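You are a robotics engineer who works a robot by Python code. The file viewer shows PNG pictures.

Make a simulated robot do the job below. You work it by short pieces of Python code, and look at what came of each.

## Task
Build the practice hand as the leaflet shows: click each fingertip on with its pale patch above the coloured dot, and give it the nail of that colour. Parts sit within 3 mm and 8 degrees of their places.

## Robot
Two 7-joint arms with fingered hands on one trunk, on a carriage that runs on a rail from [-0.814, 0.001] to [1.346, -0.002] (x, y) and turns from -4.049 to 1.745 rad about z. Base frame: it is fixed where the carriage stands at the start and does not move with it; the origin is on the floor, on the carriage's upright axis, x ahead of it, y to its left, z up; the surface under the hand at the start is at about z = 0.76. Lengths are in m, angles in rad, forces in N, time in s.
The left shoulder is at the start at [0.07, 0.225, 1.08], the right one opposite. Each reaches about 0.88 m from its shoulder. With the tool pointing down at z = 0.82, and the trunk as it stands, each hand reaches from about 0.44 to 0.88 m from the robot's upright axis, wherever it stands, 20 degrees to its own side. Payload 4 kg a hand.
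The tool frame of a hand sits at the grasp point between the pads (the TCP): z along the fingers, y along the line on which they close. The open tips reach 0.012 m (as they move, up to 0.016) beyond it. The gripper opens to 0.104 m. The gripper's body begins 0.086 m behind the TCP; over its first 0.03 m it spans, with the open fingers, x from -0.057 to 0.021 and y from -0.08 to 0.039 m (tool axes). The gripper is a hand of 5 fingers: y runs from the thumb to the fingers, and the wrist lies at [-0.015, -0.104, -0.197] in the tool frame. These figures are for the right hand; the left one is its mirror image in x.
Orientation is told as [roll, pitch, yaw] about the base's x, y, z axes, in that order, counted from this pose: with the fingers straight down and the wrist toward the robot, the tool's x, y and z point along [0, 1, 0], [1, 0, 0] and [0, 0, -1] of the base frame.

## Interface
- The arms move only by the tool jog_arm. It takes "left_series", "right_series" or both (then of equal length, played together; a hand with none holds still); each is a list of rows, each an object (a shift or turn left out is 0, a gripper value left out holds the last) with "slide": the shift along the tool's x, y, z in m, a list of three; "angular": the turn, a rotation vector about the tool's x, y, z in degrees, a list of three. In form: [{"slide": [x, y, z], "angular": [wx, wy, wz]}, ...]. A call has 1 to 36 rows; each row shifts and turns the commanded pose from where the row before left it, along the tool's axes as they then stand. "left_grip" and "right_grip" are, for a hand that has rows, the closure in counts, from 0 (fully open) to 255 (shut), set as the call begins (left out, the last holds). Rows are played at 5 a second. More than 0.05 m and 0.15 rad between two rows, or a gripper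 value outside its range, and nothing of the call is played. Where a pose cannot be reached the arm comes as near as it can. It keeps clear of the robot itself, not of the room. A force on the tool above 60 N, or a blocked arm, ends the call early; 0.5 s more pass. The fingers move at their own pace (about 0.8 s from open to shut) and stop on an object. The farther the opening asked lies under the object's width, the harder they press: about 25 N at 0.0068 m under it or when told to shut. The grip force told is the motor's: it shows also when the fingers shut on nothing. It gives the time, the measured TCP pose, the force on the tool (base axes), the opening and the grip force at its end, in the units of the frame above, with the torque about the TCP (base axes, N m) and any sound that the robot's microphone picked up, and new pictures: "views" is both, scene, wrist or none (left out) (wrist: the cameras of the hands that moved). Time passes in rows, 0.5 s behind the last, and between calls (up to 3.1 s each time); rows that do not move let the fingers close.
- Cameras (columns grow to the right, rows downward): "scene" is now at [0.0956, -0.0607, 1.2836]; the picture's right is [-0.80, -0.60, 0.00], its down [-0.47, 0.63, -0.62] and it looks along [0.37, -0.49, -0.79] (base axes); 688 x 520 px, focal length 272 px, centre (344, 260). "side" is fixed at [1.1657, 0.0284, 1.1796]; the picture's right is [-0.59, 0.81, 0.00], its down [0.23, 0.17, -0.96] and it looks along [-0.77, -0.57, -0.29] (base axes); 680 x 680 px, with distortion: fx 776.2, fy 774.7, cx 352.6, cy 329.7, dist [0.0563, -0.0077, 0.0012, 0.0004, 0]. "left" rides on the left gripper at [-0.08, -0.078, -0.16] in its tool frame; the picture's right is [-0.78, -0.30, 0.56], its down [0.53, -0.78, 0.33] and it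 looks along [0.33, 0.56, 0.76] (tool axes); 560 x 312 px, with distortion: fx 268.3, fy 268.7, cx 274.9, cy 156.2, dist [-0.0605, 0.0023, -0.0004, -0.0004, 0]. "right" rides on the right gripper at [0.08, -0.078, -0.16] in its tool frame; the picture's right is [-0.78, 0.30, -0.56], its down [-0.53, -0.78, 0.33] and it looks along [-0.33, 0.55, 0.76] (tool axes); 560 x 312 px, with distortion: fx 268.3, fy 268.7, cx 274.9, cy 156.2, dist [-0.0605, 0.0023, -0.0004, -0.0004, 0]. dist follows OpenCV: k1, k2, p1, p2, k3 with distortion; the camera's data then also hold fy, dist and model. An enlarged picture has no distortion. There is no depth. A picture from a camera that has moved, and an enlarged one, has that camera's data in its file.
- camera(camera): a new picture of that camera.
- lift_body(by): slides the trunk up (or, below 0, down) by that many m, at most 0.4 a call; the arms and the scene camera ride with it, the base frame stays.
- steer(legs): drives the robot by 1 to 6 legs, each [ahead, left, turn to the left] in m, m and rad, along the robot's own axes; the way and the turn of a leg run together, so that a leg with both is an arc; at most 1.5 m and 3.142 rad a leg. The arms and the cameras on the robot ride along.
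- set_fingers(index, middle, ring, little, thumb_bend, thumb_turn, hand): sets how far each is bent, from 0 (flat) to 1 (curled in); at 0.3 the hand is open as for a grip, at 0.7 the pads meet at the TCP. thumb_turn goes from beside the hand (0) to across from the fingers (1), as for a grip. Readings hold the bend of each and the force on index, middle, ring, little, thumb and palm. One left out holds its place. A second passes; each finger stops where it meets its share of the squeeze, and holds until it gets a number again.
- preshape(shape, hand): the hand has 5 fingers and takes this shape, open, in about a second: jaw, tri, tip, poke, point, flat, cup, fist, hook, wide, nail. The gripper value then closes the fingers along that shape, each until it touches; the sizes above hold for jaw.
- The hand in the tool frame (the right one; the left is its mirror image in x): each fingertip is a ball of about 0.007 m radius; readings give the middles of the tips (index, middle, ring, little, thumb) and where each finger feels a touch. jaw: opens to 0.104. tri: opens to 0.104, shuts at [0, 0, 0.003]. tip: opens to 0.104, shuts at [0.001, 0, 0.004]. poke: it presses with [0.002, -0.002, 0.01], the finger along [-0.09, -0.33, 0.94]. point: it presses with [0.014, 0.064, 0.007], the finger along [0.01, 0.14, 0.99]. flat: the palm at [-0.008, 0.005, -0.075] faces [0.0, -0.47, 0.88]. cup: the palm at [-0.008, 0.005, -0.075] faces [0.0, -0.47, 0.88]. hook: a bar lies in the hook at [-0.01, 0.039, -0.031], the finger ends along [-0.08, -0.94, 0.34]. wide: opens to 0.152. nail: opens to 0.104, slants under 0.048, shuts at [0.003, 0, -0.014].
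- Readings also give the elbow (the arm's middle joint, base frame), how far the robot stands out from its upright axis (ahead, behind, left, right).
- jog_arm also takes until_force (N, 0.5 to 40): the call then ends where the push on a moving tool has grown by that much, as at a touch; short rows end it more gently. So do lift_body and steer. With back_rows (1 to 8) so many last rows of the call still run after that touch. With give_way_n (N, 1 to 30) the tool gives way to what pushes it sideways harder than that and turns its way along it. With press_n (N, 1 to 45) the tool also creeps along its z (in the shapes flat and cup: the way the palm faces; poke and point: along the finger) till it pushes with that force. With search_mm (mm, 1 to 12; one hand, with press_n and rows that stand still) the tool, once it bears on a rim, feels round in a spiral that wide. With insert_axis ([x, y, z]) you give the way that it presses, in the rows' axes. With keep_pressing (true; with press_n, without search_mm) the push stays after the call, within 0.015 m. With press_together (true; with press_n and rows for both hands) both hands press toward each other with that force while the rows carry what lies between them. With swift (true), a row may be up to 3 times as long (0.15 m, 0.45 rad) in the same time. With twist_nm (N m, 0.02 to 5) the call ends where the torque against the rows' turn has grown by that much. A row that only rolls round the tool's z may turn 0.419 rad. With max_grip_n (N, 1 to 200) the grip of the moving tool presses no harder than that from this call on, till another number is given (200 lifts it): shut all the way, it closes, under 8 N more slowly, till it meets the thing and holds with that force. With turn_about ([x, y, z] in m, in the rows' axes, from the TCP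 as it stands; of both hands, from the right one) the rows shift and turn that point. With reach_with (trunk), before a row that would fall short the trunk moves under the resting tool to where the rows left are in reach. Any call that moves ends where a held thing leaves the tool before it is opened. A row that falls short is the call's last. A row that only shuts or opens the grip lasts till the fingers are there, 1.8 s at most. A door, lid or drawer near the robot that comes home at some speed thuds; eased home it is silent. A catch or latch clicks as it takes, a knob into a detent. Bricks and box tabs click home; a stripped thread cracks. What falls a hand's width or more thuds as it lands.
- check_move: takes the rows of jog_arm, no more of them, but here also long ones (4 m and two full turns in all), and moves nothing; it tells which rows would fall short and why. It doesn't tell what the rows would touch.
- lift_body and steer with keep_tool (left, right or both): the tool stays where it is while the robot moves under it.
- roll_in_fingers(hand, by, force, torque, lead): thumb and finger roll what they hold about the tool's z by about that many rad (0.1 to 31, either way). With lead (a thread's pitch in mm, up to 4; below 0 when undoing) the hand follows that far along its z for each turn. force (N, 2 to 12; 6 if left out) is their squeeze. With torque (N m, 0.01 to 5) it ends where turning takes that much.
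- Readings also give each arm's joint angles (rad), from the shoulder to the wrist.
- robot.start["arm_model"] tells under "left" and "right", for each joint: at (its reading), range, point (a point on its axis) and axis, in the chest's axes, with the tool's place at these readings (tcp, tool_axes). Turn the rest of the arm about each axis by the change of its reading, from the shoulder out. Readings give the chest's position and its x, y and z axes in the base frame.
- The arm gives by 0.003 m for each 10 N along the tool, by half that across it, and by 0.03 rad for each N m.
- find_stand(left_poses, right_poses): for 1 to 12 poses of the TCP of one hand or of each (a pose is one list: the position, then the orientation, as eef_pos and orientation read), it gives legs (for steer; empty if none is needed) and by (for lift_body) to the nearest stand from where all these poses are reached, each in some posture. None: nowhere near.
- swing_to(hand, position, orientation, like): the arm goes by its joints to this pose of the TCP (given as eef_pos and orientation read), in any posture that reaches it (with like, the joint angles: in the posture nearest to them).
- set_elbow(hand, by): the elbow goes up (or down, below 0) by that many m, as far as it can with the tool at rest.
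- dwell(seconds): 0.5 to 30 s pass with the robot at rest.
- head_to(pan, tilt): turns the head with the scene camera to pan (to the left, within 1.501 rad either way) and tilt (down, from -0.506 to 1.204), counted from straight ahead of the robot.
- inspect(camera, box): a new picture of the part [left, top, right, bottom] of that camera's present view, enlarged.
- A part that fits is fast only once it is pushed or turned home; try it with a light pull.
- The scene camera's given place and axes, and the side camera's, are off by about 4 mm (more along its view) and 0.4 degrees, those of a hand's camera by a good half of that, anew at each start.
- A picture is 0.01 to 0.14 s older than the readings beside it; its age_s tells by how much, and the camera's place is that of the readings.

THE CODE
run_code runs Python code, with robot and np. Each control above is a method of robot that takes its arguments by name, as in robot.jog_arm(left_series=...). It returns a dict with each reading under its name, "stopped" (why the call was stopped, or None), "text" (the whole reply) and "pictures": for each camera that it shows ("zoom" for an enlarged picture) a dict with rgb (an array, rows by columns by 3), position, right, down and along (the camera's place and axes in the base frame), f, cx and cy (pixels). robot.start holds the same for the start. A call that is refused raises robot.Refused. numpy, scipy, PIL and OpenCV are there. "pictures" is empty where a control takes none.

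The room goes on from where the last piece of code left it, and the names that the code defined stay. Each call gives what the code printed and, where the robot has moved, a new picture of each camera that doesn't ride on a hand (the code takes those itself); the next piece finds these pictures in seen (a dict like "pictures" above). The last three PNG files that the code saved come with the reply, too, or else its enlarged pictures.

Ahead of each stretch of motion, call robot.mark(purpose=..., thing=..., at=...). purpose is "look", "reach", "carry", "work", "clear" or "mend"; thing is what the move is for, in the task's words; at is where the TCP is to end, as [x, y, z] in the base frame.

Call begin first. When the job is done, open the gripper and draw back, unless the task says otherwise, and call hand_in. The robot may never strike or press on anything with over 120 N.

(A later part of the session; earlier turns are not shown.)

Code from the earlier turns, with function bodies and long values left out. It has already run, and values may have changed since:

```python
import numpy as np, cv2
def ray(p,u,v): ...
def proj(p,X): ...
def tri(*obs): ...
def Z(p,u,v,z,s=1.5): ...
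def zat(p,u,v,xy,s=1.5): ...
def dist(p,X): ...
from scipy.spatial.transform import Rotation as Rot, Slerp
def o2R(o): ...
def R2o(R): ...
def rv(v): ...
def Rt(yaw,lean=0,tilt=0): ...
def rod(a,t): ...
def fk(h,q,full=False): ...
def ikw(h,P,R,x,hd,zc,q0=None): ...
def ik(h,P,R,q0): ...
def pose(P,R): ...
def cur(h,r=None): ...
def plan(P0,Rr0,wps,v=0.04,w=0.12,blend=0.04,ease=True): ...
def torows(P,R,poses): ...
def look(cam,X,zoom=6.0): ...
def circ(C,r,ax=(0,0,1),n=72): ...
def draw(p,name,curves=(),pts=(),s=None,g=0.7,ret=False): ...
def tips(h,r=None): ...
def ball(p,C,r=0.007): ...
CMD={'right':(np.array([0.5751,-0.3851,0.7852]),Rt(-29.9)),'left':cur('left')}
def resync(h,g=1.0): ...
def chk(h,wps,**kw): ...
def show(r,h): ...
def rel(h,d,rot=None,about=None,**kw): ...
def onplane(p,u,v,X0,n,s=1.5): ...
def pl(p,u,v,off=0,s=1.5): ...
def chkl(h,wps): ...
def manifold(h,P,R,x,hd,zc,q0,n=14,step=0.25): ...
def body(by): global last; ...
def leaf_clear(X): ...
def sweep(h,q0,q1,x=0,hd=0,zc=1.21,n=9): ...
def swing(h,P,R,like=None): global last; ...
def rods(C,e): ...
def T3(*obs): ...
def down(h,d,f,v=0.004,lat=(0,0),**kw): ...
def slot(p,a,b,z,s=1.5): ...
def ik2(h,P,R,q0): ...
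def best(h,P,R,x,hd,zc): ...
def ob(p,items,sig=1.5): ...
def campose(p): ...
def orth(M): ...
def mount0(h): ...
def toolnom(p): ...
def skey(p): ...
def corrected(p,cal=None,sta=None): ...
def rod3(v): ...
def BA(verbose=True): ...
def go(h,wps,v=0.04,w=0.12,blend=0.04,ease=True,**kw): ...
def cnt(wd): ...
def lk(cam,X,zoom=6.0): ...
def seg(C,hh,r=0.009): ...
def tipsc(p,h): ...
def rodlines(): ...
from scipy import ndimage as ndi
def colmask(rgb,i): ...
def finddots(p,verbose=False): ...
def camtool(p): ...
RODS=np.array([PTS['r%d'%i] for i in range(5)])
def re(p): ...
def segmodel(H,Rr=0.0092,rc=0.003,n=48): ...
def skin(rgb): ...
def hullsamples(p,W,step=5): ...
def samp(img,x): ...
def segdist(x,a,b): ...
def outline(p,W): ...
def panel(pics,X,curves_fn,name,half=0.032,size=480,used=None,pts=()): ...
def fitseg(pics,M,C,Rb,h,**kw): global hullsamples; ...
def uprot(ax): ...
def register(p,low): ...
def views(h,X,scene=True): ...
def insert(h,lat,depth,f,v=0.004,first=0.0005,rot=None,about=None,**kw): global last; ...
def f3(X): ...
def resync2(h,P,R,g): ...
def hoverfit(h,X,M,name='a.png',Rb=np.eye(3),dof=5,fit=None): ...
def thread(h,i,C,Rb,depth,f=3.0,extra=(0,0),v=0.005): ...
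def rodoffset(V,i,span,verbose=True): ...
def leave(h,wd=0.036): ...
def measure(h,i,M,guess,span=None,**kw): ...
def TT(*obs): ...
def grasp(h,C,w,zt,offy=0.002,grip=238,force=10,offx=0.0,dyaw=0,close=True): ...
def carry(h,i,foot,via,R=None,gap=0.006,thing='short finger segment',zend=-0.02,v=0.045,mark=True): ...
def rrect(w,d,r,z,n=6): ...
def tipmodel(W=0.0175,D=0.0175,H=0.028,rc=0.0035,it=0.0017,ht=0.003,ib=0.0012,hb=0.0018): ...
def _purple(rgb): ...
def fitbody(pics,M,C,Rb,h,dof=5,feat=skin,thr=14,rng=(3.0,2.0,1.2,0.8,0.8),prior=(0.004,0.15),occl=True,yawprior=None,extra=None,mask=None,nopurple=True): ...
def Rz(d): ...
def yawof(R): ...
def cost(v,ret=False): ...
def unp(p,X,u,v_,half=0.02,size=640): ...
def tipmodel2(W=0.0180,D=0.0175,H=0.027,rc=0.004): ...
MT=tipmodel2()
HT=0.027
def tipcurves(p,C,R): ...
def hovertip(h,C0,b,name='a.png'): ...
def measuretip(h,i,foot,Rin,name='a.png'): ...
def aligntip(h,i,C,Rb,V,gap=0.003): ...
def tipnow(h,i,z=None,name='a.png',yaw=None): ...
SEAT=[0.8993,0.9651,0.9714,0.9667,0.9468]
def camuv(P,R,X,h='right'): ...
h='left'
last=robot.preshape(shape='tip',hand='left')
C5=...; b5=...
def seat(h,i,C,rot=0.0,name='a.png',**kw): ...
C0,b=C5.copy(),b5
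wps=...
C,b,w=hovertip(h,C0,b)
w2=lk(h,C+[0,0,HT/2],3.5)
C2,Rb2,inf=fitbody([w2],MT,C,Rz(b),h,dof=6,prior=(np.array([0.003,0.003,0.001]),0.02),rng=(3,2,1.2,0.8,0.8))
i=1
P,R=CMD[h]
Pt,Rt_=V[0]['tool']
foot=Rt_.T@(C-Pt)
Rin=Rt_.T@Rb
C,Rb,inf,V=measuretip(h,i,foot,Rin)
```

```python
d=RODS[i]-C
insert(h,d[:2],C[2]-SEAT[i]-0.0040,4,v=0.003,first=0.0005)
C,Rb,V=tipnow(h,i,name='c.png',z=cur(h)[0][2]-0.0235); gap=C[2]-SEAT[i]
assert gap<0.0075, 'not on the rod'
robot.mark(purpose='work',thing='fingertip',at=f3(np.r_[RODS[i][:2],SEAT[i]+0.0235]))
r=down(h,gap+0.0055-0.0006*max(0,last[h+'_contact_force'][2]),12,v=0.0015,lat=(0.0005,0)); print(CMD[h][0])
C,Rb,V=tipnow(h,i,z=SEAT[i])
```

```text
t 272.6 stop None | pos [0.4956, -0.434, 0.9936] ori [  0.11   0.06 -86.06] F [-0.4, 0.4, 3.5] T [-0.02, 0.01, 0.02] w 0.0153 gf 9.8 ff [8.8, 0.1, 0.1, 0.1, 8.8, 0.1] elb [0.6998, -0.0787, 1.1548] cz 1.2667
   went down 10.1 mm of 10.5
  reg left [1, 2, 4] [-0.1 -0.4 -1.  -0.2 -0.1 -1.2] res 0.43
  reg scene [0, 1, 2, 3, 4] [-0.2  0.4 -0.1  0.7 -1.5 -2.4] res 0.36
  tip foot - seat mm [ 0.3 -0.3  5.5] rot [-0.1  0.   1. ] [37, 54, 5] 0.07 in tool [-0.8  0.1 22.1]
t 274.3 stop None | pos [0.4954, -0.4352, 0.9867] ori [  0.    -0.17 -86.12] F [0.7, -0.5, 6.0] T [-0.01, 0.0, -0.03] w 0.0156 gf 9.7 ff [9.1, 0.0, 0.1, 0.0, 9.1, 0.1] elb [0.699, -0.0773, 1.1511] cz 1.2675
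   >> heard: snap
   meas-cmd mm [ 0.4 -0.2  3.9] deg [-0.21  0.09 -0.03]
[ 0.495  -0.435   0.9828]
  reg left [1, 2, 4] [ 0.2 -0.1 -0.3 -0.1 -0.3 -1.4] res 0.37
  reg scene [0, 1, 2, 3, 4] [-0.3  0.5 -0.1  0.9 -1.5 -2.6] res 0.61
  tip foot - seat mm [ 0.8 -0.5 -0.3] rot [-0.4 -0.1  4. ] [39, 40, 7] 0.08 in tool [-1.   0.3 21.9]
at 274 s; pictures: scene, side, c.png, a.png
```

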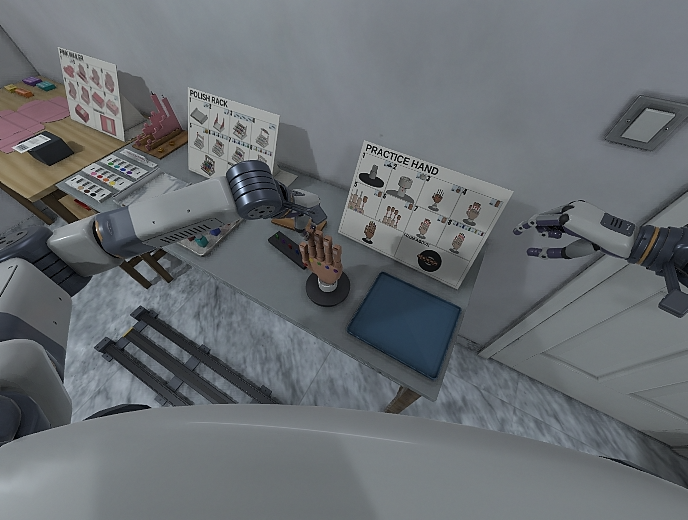

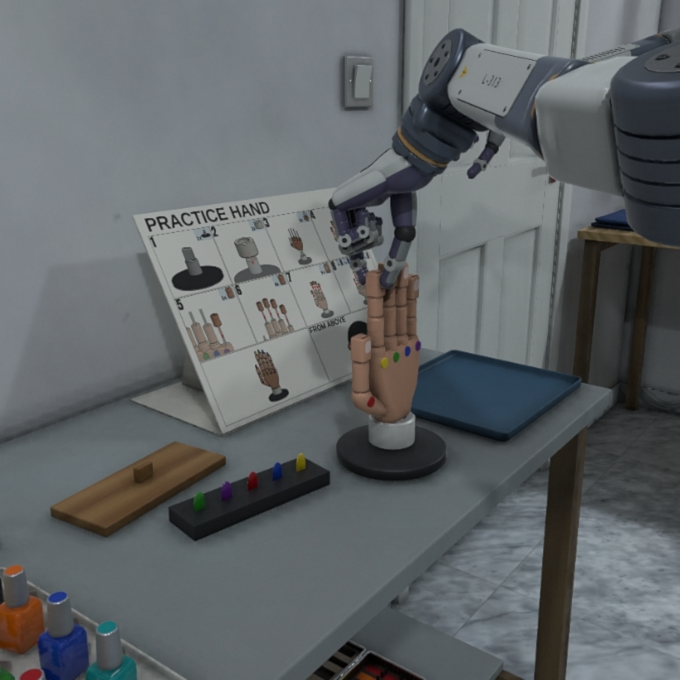

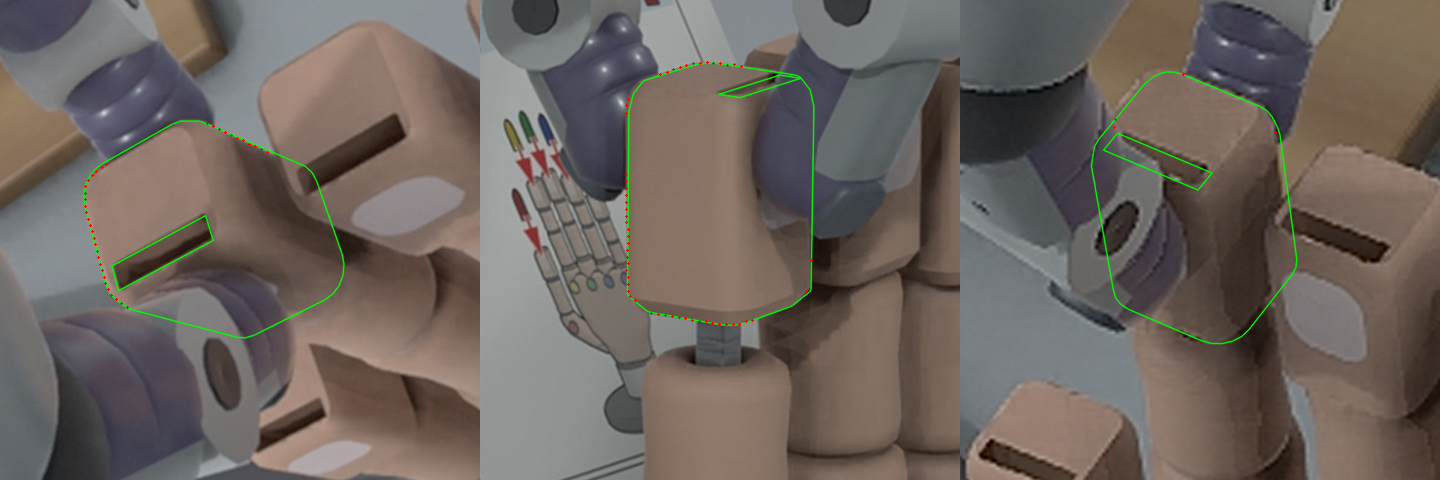

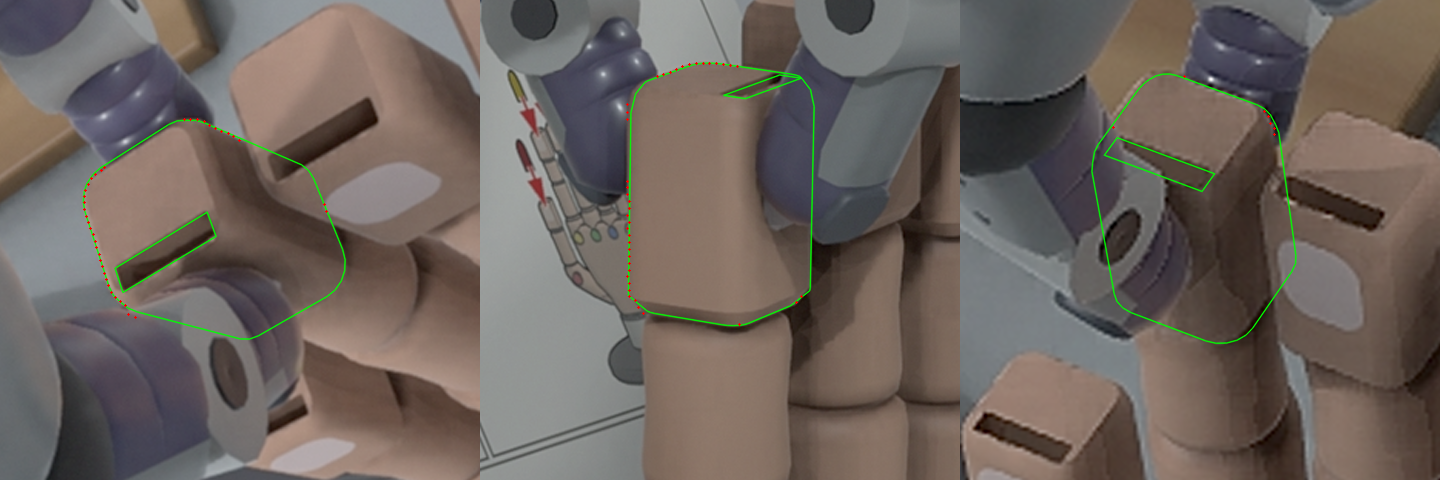

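```python
r=rel(h,[-0.001,0.0003,0.0052],rot=[0,0,-1],about=C,v=0.002,ease=False,still=2)
C,Rb,V=tipnow(h,i,z=SEAT[i],name='c.png')
XN=np.array([0.633,-0.494,0.785])
ns=lk('side',XN,5); nl=lk('left',XN,3.5); nc=lk('scene',XN,6)
draw(ns,'a.png'); draw(nl,'b.png'); draw(nc,'c.png')
```

```text
t 275.4 stop None | pos [0.4946, -0.4334, 0.9889] ori [  0.    -0.11 -87.15] F [-0.49, -0.17, -0.76] T [-0.02, 0.0, 0.0] w 0.0156 gf 9.4 ff [8.5, 0.0, 0.1, 0.0, 8.3, 0.0] elb [0.6983, -0.0761, 1.1538] cz 1.2664
   meas-cmd mm [0.6 1.3 0.9] deg [-0.15  0.09 -0.06]
  reg left [1, 2, 4] [ 0.7 -0.6 -1.4 -0.3 -0.3 -0.6] res 0.34
  reg scene [0, 1, 2, 3, 4] [ 0.   0.2 -0.   0.2 -1.2 -1.6] res 0.22
  tip foot - seat mm [-0.1  0.9  0. ] rot [0.8 0.2 3.8] [34, 39, 6] 0.04 in tool [-1.3 -0.4 22.9]
at 275 s; pictures: scene, side, a.png, b.png, c.png
```

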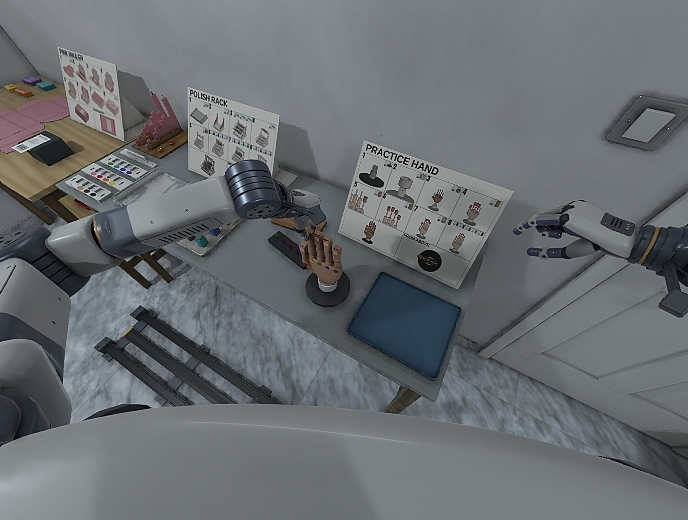

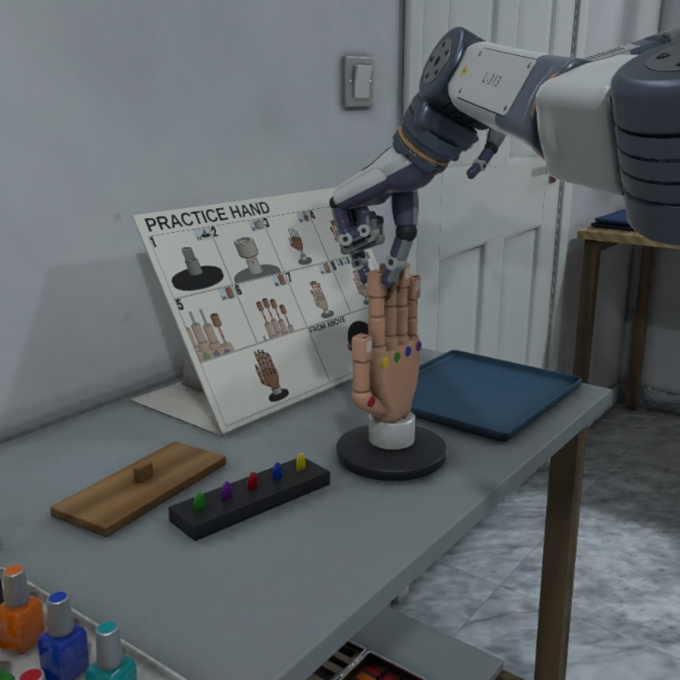

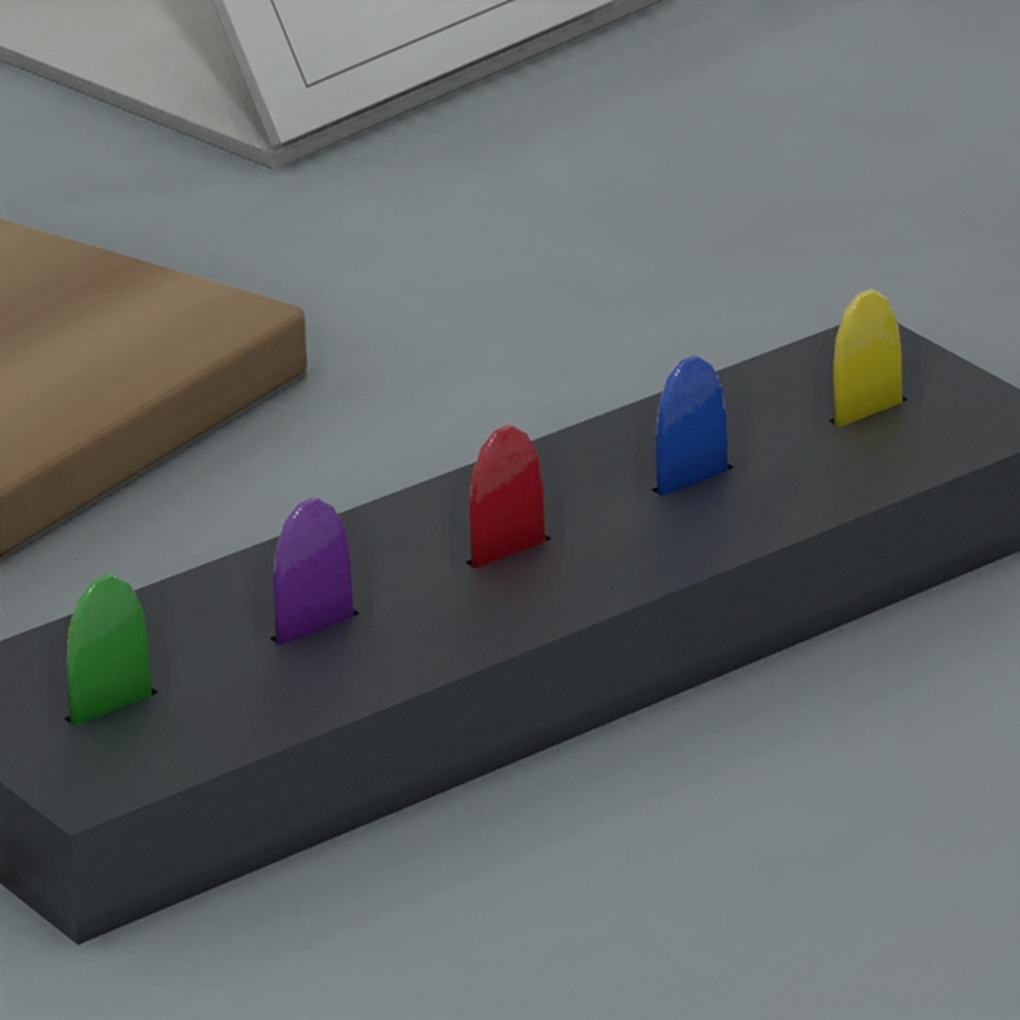

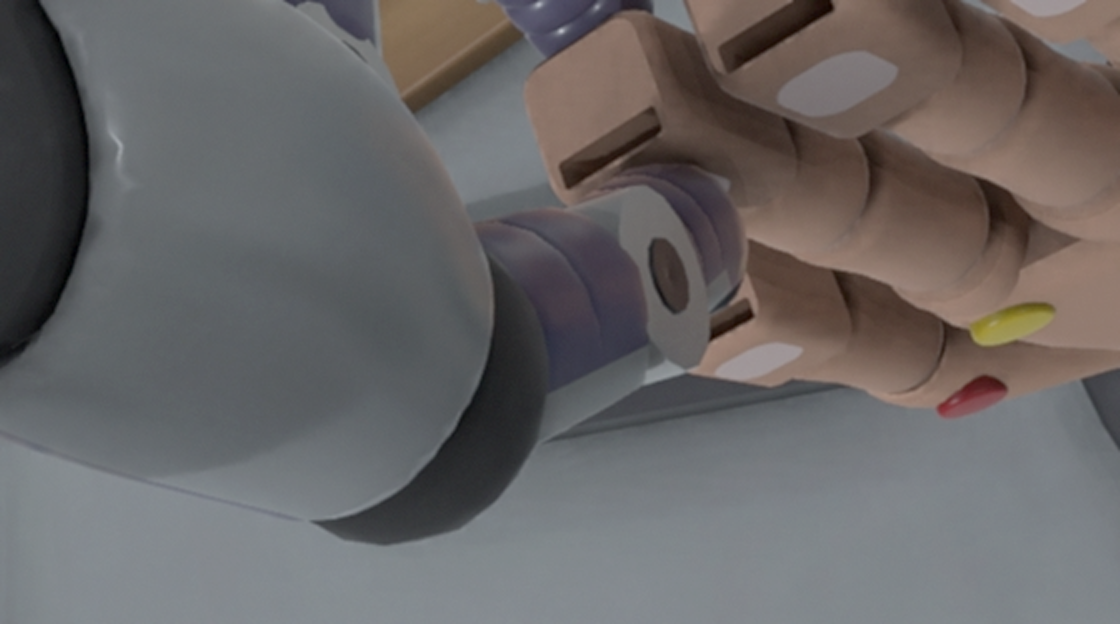

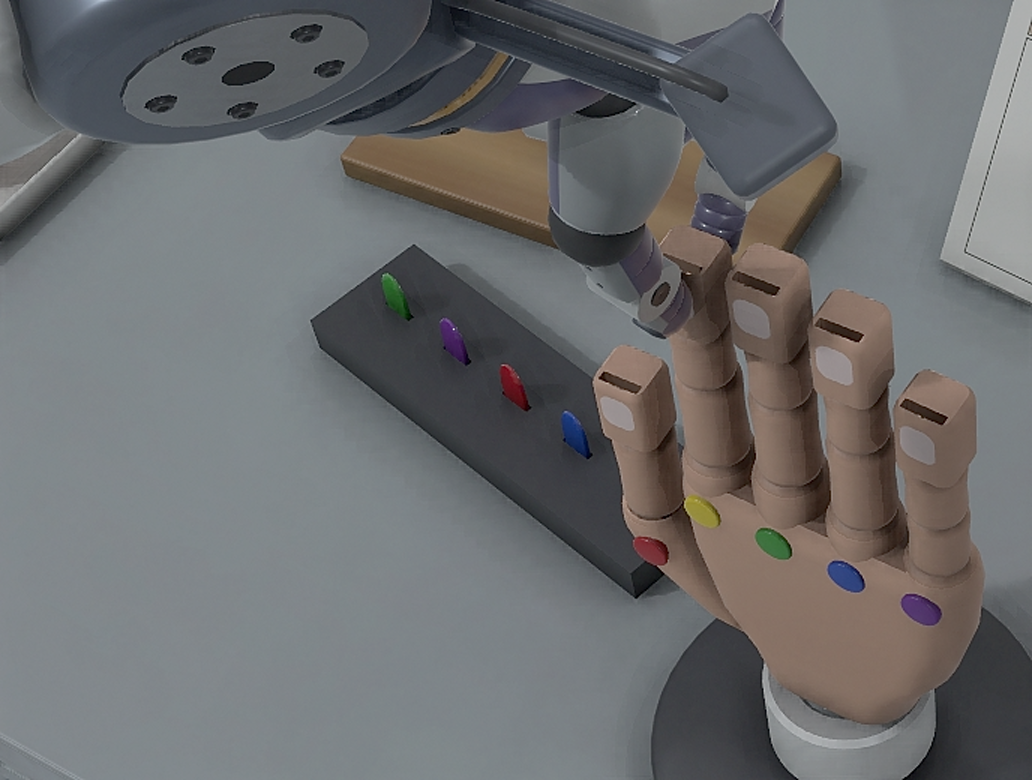

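```python
nc2=register(nc,lk('scene',RODS[2]-[0,0,0.05],6))
obs={2:((109,574),(388,273)),4:((313,498),(447,317)),0:((507,425),(507,363)),3:((692,355),(568,410))}
NT={}
for k,(a_,b_) in obs.items():
    X,res=TT((ns,*a_),(nc2,*b_)); NT[k]=X; print(k,np.round(X,4),np.round(np.array(res)*1000,2))
zt=np.mean([x[2] for x in NT.values()]); NT[1]=Z(ns,869.5,290.5,zt); print(NT[1])
dv=NT[2]-NT[1]; NYAW=np.degrees(np.arctan2(dv[1],dv[0])); print(NYAW,np.linalg.norm(dv)/4)
n6=lk('side',NT[0]-[0,0,0.008],6); 
panel([n6,nc2],NT[0]-[0,0,0.01],lambda p:[],'a.png',half=0.016,size=720)
# silhouette of the red nail in its own plane
Rn=Rz(NYAW); m=colmask(n6['rgb'],0); lab,_=ndi.label(m); u,v=proj(n6,NT[0]-[0,0,0.008]); m=ndi.binary_fill_holes(lab==lab[int(v),int(u)])
cn=max(cv2.findContours(m.astype(np.uint8),cv2.RETR_EXTERNAL,cv2.CHAIN_APPROX_NONE)[0],key=len)[:,0]+0.5
pts=[]
for u,v in cn:
    o,d=ray(n6,u,v); t=((NT[0]-o)@Rn[:,1])/(d@Rn[:,1]); pts.append(Rn.T@(o+t*d-NT[0]))
pts=np.array(pts)*1000
for z in np.arange(0,-21,-1.5):
    s=pts[np.abs(pts[:,2]-z)<0.25]
    if len(s): print(z,np.round([s[:,0].min(),s[:,0].max()],2))
```

```text
reg scene [0, 1, 2, 3, 4] [ 0.   0.2 -0.1  0.3 -1.3 -1.9] res 0.22
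2 [ 0.6969 -0.5059  0.7955] [0.86 0.86]
4 [ 0.6657 -0.4996  0.7955] [0.95 0.95]
0 [ 0.6345 -0.493   0.7955] [0.87 0.87]
3 [ 0.6034 -0.4862  0.7958] [0.82 0.82]
[ 0.5725 -0.4785  0.7956]
-12.445106465440071 0.03185986633468893
-1.5 [-1.83  1.75]
-3.0 [-3.45  3.49]
-4.5 [-4.45  4.18]
-6.0 [-5.03  4.88]
-7.5 [-5.61  5.36]
-9.0 [-5.96  5.43]
-10.5 [-6.12  5.92]
-12.0 [-6.27  5.98]
-13.5 [-6.22  6.05]
-15.0 [-6.35  5.91]
-16.5 [-6.31  5.97]
-18.0 [-6.24  5.83]
-19.5 [-6.19  6.31]
at 275 s; pictures: a.png
```

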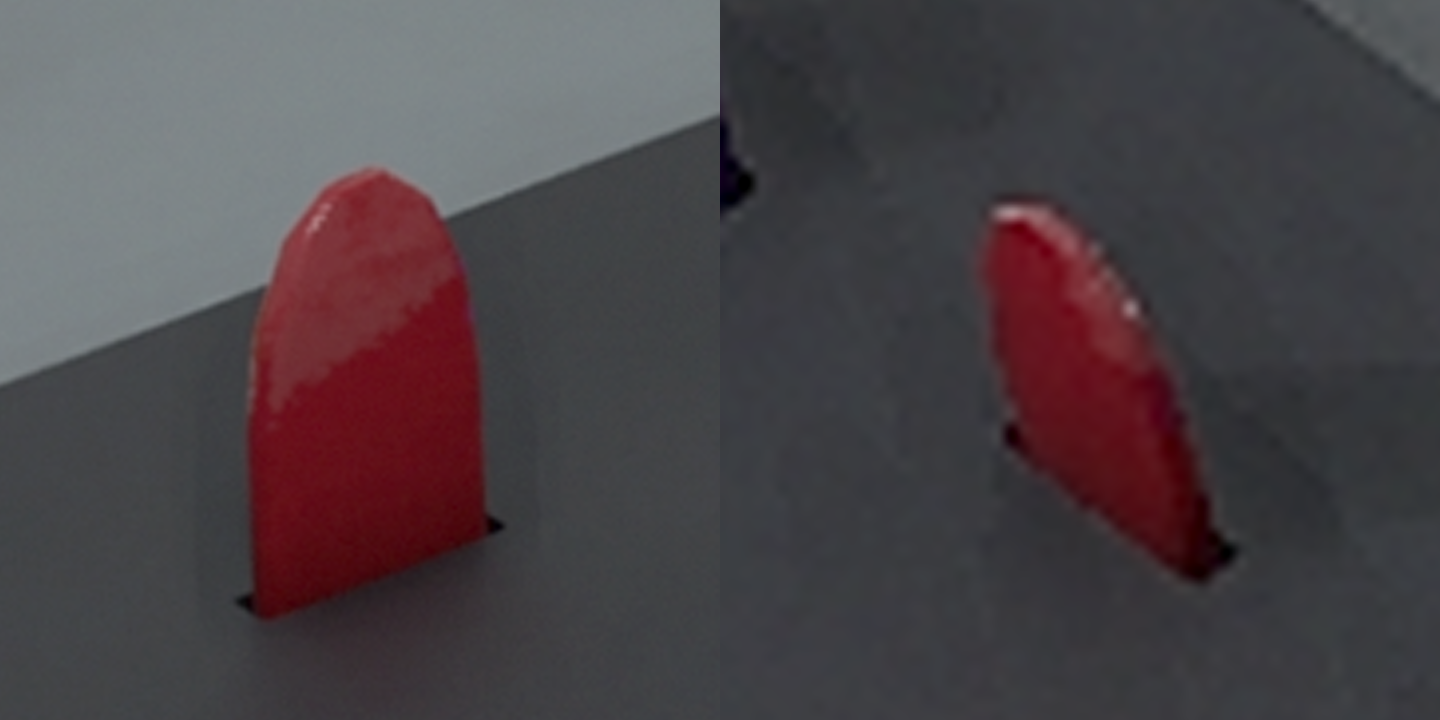

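```python
robot.mark(purpose='clear',thing='fingertip',at=[0.495,-0.434,1.04])
leave(h,0.031)
P,R=CMD[h]; k=4; RN=Rt(NYAW-90)
robot.mark(purpose='reach',thing='purple nail',at=f3(NT[k]-[0,0,0.003]))
go(h,[(np.r_[P[:2],1.045],R),((0.63,-0.485,1.02),Rt(-98)),(np.r_[NT[k][:2],0.90],RN),(np.r_[NT[k][:2],0.822],RN)],v=0.045,w=0.14,still=1)
w=lk(h,NT[k]-[0,0,0.008],4); s_=lk('side',NT[k]-[0,0,0.008],6); 
panel([w,s_],NT[k]-[0,0,0.005],lambda p:[],'a.png',half=0.025,size=720,pts=[NT[k]])
print(last['left_fingertips'])
```

```text
t 279.3 stop None | pos [0.6666, -0.4984, 0.8207] ori [  -0.23   -0.11 -102.56] F [-0.3, -0.2, -0.4] T [0.01, 0.0, 0.01] w 0.034 gf 0.0 ff [0.1, 0.1, 0.0, 0.1, 0.0, 0.1] elb [0.6701, -0.0921, 1.1077] cz 1.2662
   meas-cmd mm [ 0.9  1.2 -1.3] deg [-0.06  0.25 -0.11]
[[-0.0011, 0.0231, 0.0038], [0.0086, -0.0042, -0.0474], [0.0258, -0.0068, -0.056], [0.0359, -0.0077, -0.0615], [-0.0009, -0.0235, 0.0026]]
at 279 s; pictures: scene, side, a.png
```

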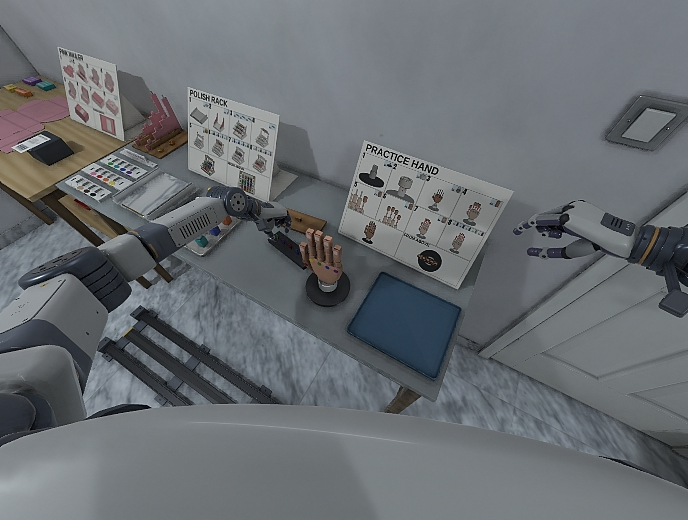

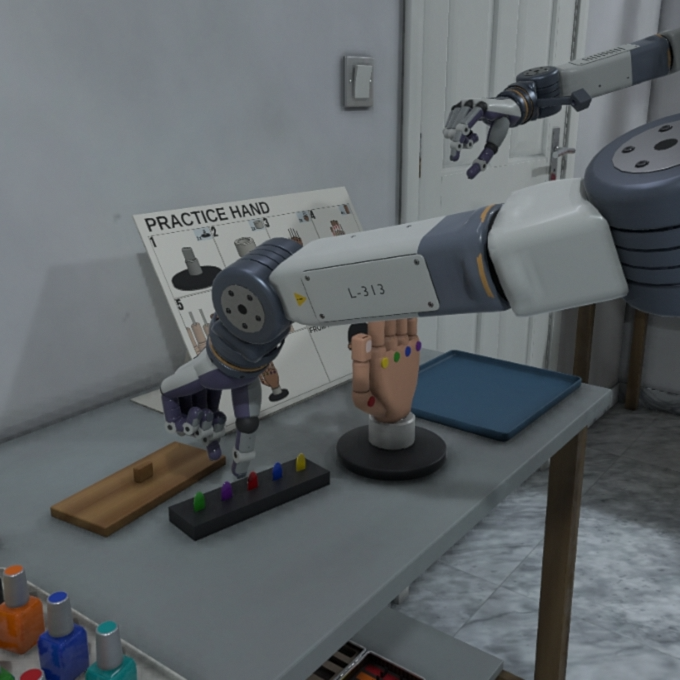

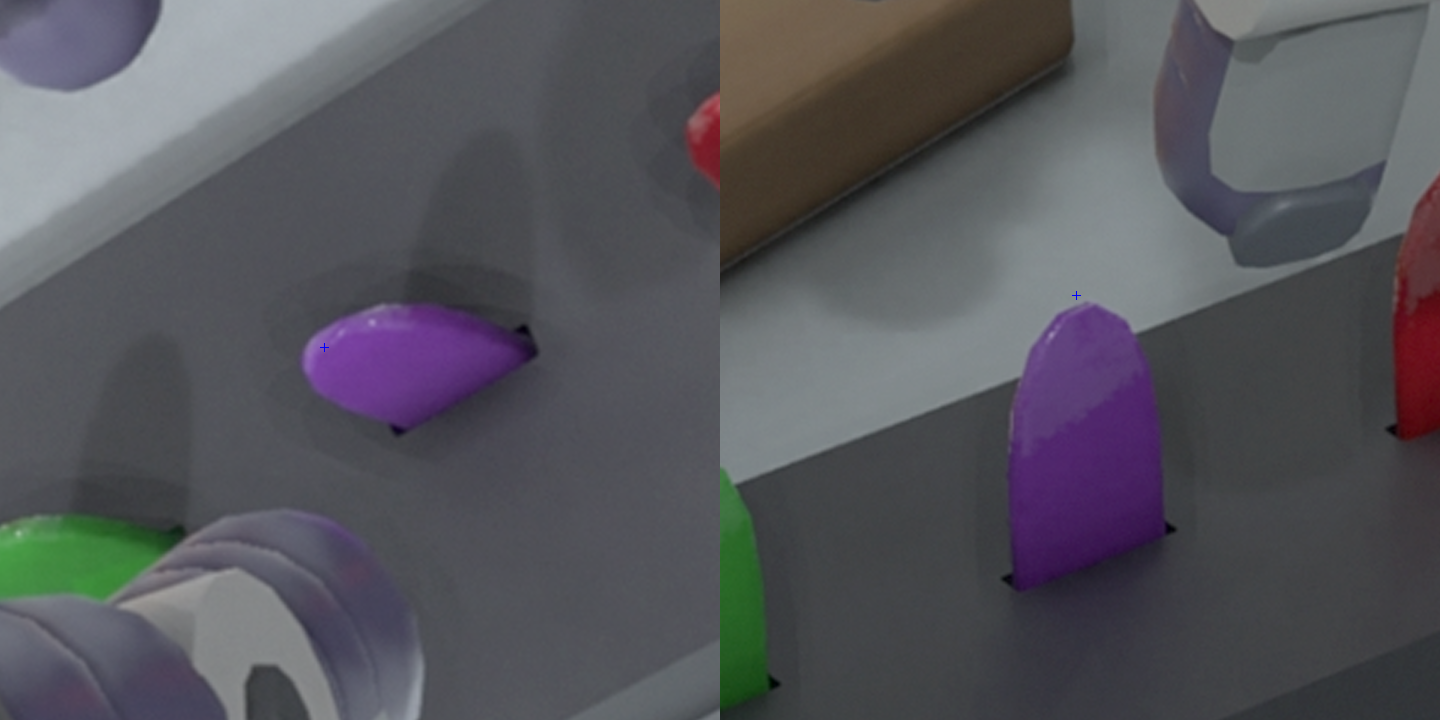

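```python
def nailmodel(L=0.019,W=0.0111,T=0.002,B=0.012,pw=2.0,ch=0.0):
    pts=[]
    for d in list(np.array([0,0.02,0.06,0.13,0.25,0.4,0.6,0.8,1.0])*B)+([L-ch,L] if ch else [L]):
        x=W/2*(1-(1-min(d/B,1))**pw)**0.5 if d>0 else 0.0004
        tt=T/2
        if ch and d==L: x-=ch*0.5; tt-=ch*0.3
        for sx in(-1,1):
            for sy in(-1,1):
                pts.append([sx*x,sy*(tt-0.0004),-d]); pts.append([sx*max(x-0.0004,0.0002),sy*tt,-max(d,0.0004)])
    return np.array(pts)
def chroma(rgb):
    a=rgb.astype(float); return np.stack([(a[...,0]-a[...,1])/1.414,(a[...,0]+a[...,1]-2*a[...,2])/2.449],-1)
CDIR={}
for k_ in range(5):
    u,v=proj(ns,NT[k_]-[0,0,0.012]).astype(int); c=chroma(ns['rgb'][v-4:v+5,u-4:u+5]).reshape(-1,2).mean(0); CDIR[k_]=c/np.linalg.norm(c); print(k_,np.round(c,1))
def nfeat(k):
    def f(rgb):
        c=chroma(rgb); d=CDIR[k]; return c@d-1.2*np.abs(c@np.array([-d[1],d[0]]))
    return f
def fitnail(V,k,C,Rb,M,zmin=-0.0165,**kw):
    kw.setdefault('rng',(3,2,1.2,0.8,0.6)); kw.setdefault('thr',10)
    return fitbody(V,M,C,Rb,'left',dof=6,feat=nfeat(k),nopurple=False,mask=lambda p,Xb,xe:Xb[:,2]>zmin,**kw)
best_=[]
for W in (0.0106,0.011,0.0114):
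  for T in (0.0016,0.002,0.0024):
    for B in (0.010,0.012,0.014):
        M_=nailmodel(W=W,T=T,B=B); C,Rb,inf=fitnail([w,s_],4,NT[4],Rz(NYAW),M_,prior=(0.004,0.03),yawprior=0.02); best_.append((round(inf['mean'],3),W,T,B,inf['n'],np.round(C,4),np.round(np.degrees(Rot.from_matrix(Rb).as_rotvec()),1)))
for x in sorted(best_,key=lambda x:x[0])[:8]: print(x)
```

```text
0 [46.9 23. ]
1 [ 5.9 65.7]
2 [-33.2  20.2]
3 [-12.8 -49.6]
4 [ 20.2 -30.7]
(0.08, 0.0114, 0.0024, 0.012, [27, 43], array([ 0.665 , -0.5002,  0.794 ]), array([ -0.7,  -0.1, -12.4]))
(0.089, 0.011, 0.0024, 0.01, [28, 43], array([ 0.665 , -0.5002,  0.7939]), array([ -0.4,  -0.2, -12.3]))
(0.093, 0.0114, 0.002, 0.01, [29, 43], array([ 0.665 , -0.5003,  0.7938]), array([ -0.1,  -0.2, -12.2]))
(0.102, 0.0114, 0.0024, 0.01, [30, 44], array([ 0.665 , -0.5002,  0.7937]), array([ -0.5,  -0.2, -12.3]))
(0.106, 0.0114, 0.002, 0.012, [28, 43], array([ 0.665 , -0.5003,  0.7942]), array([ -0.1,  -0.1, -12.4]))
(0.114, 0.0114, 0.0024, 0.014, [27, 41], array([ 0.6651, -0.5001,  0.7945]), array([ -0.9,   0. , -12.5]))
(0.125, 0.0114, 0.0016, 0.01, [28, 44], array([ 0.6649, -0.5005,  0.7939]), array([  0.3,  -0.1, -12.4]))
(0.129, 0.011, 0.0024, 0.012, [28, 42], array([ 0.6651, -0.5001,  0.7944]), array([ -0.7,   0.1, -12.5]))
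at 279 s; pictures: none, as the robot has not moved
```

```python
best_=[]
for W in (0.011,0.0112,0.0115,0.0118):
  for T in (0.002,0.0023,0.0026):
    for B in (0.0105,0.0115,0.0125):
        M_=nailmodel(W=W,T=T,B=B); C,Rb,inf=fitnail([w,s_],4,NT[4],Rz(NYAW),M_,prior=(0.004,0.03),yawprior=0.02); best_.append((round(inf['mean'],3),W,T,B,inf['n'],np.round(C,4),np.round(np.degrees(Rot.from_matrix(Rb).as_rotvec()),1)))
best_.sort(key=lambda x:x[0])
for x in best_[:6]: print(x)
_,NW,NTH,NB=best_[0][:4]
MN=nailmodel(W=NW,T=NTH,B=NB); C,Rb,inf=fitnail([w,s_],4,NT[4],Rz(NYAW),MN,prior=(0.004,0.03),yawprior=0.02)
panel([w,s_],C-[0,0,0.008],lambda p:[outline(p,C+MN@Rb.T)],'a.png',half=0.016,size=720,used=inf['used'])
print(C,w['tool'][0])
```

```text
(0.078, 0.0112, 0.0023, 0.0105, [27, 43], array([ 0.665 , -0.5002,  0.7939]), array([ -0.4,  -0.2, -12.3]))
(0.08, 0.011, 0.0026, 0.0105, [28, 43], array([ 0.665 , -0.5001,  0.7939]), array([ -0.8,  -0.3, -12.5]))
(0.08, 0.0115, 0.002, 0.0115, [28, 43], array([ 0.665 , -0.5003,  0.794 ]), array([ -0.1,  -0.2, -12.3]))
(0.082, 0.0115, 0.002, 0.0105, [29, 43], array([ 0.665 , -0.5003,  0.7939]), array([ -0.1,  -0.2, -12.2]))
(0.083, 0.0112, 0.0026, 0.0115, [27, 43], array([ 0.665 , -0.5001,  0.794 ]), array([ -0.9,  -0.3, -12.5]))
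(0.083, 0.0115, 0.0023, 0.0115, [27, 43], array([ 0.665 , -0.5002,  0.7939]), array([ -0.5,  -0.2, -12.3]))
[ 0.665  -0.5002  0.7939] [ 0.6652 -0.4992  0.8216]
at 279 s; pictures: a.png
```

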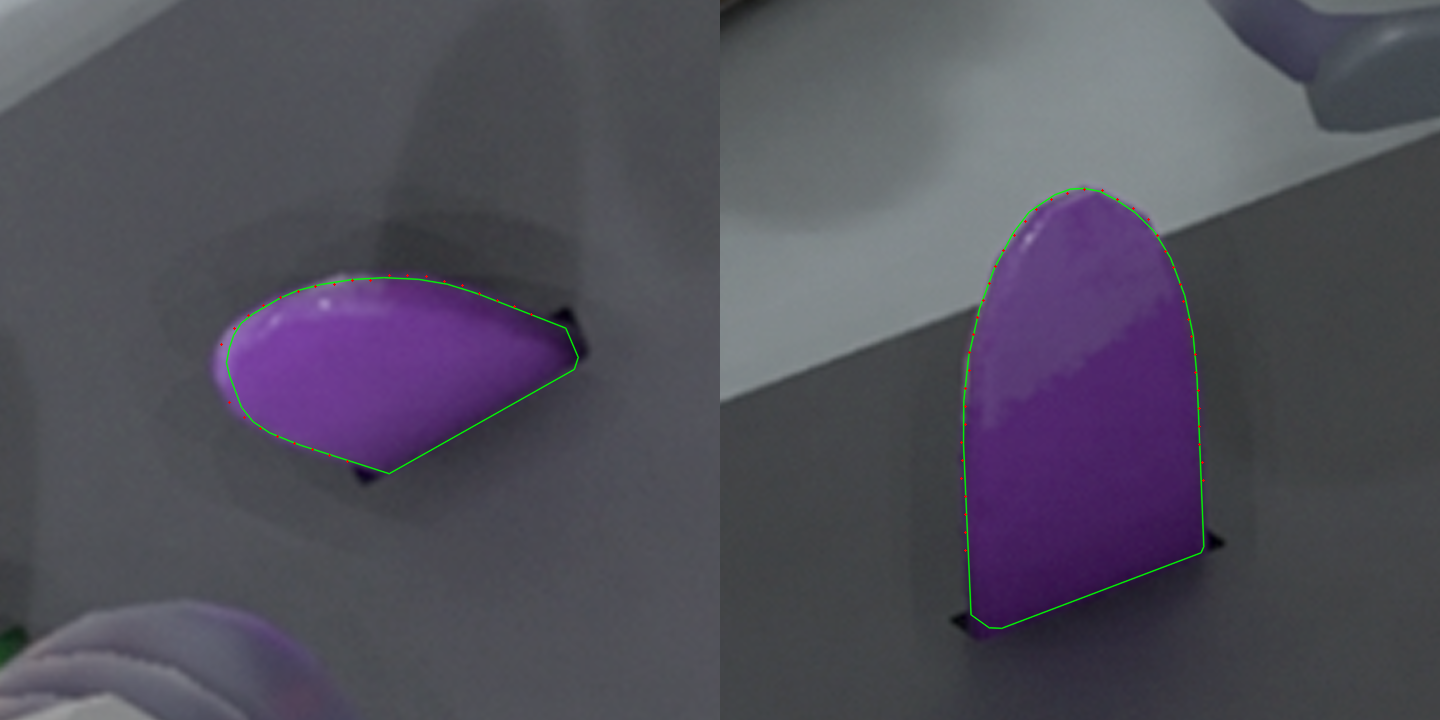

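```python
NT[4]=C.copy(); ZN=C[2]
Pt,Rt_=w['tool']; ty=np.degrees(R2o(Rt_)[2])
grasp(h,C,w,ZN-0.0025,offy=0.0,offx=-0.0006,grip=255,force=8,dyaw=(NYAW-90)-ty)
w=lk(h,C-[0,0,0.008],4); s_=lk('side',C-[0,0,0.008],6); sc_=lk('scene',C-[0,0,0.008],6)
panel([w,s_,sc_],C-[0,0,0.005],lambda p:[outline(p,C+MN@Rb.T)],'a.png',half=0.022,size=480)
print(last['left_fingertips'],last['left_bend'])
```

```text
t 283.1 stop None | pos [0.6672, -0.5004, 0.7909] ori [  -0.11   -0.11 -102.56] F [0.14, -0.1, 0.07] T [-0.03, 0.01, 0.03] w 0.0019 gf 8.2 ff [5.8, 0.0, 0.0, 0.0, 5.7, 0.0] elb [0.6567, -0.1021, 1.0911] cz 1.2662
   meas-cmd mm [ 1.4  0.  -0.5] deg [-0.    0.01 -0.14]
  touch [[-0.0021, -0.0018, 0.0043], None, None, None, [-0.0014, -0.0027, 0.0019]]
[[-0.0018, 0.0034, 0.0046], [0.0087, -0.004, -0.0526], [0.0254, -0.0069, -0.0611], [0.036, -0.0067, -0.0661], [-0.0003, -0.0077, 0.0017]] [0.7, 0.97, 0.99, 0.99, 0.68, 1.0]
at 283 s; pictures: scene, side, a.png
```

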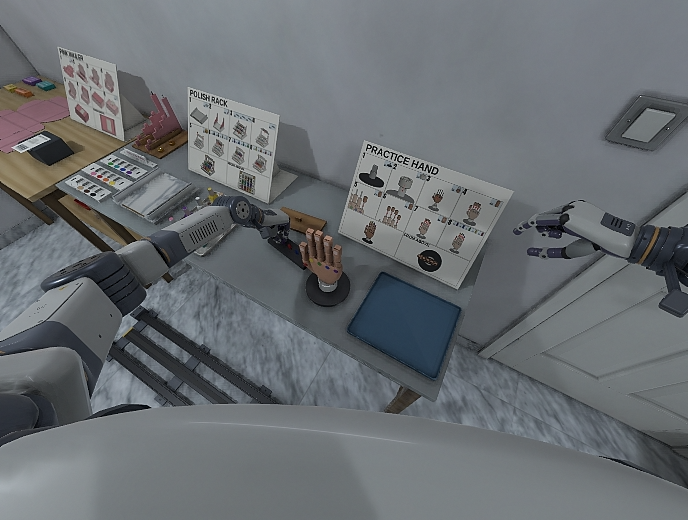

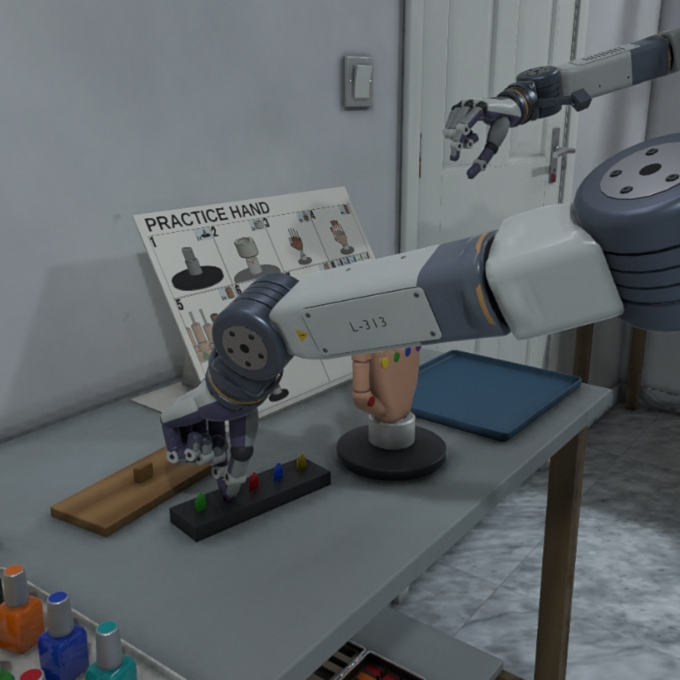

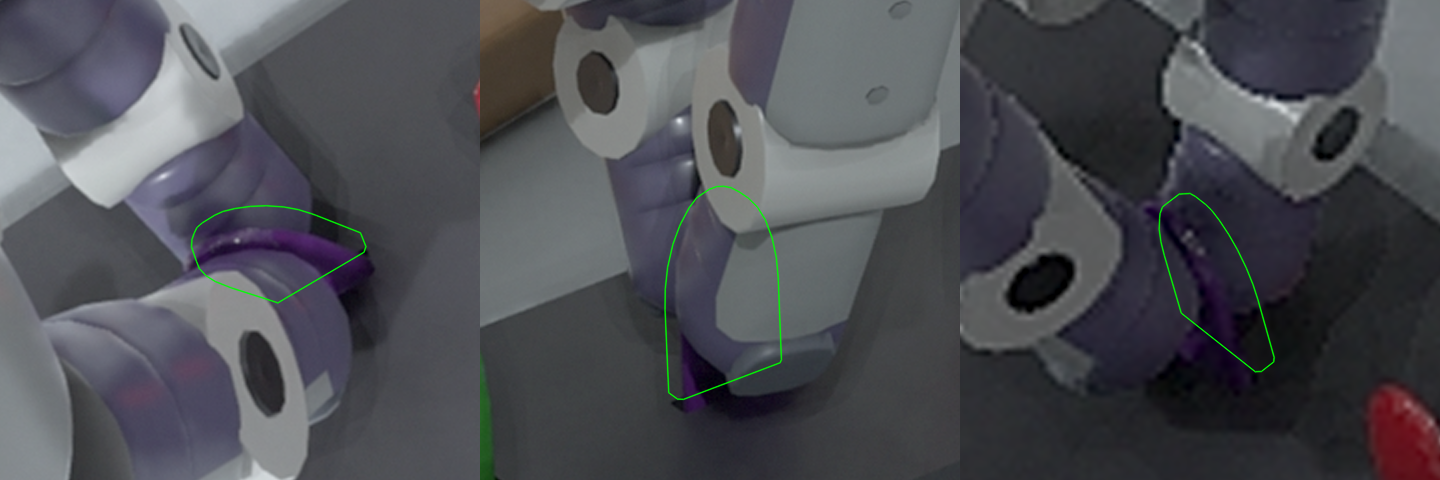

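```python
robot.mark(purpose='carry',thing='purple nail',at=f3(np.r_[RODS[4][:2]+[0,0.003],0.99]))
rel(h,[0,0,0.007],v=0.002,ease=False)
Cn=C+[0.0005,0.002,0.007]
w=lk(h,Cn-[0,0,0.012],4); s_=lk('side',Cn-[0,0,0.012],6); sc_=lk('scene',Cn-[0,0,0.012],6)
panel([w,s_,sc_],Cn-[0,0,0.012],lambda p:[],'a.png',half=0.022,size=480)
draw(lk('side',XN,4.5),'b.png',pts=list(NT.values()))
print(last['left_fingertips'],last['left_touch'])
```

```text
t 284.4 stop None | pos [0.6677, -0.4992, 0.7998] ori [  -0.11   -0.11 -102.56] F [0.5, 0.2, -0.4] T [-0.03, -0.02, -0.03] w 0.0012 gf 8.5 ff [6.6, 0.1, 0.1, 0.0, 6.5, 0.0] elb [0.661, -0.0969, 1.0953] cz 1.2662
   meas-cmd mm [1.9 1.2 1.4] deg [-0.    0.01 -0.14]
[[-0.0018, 0.0034, 0.0046], [0.0095, -0.0036, -0.0586], [0.0244, -0.0053, -0.0661], [0.0368, -0.0059, -0.0709], [-0.0002, -0.0083, 0.0016]] [[-0.0016, -0.001, 0.0047], None, None, None, [-0.0008, -0.0027, 0.0022]]
at 284 s; pictures: scene, side, a.png, b.png
```

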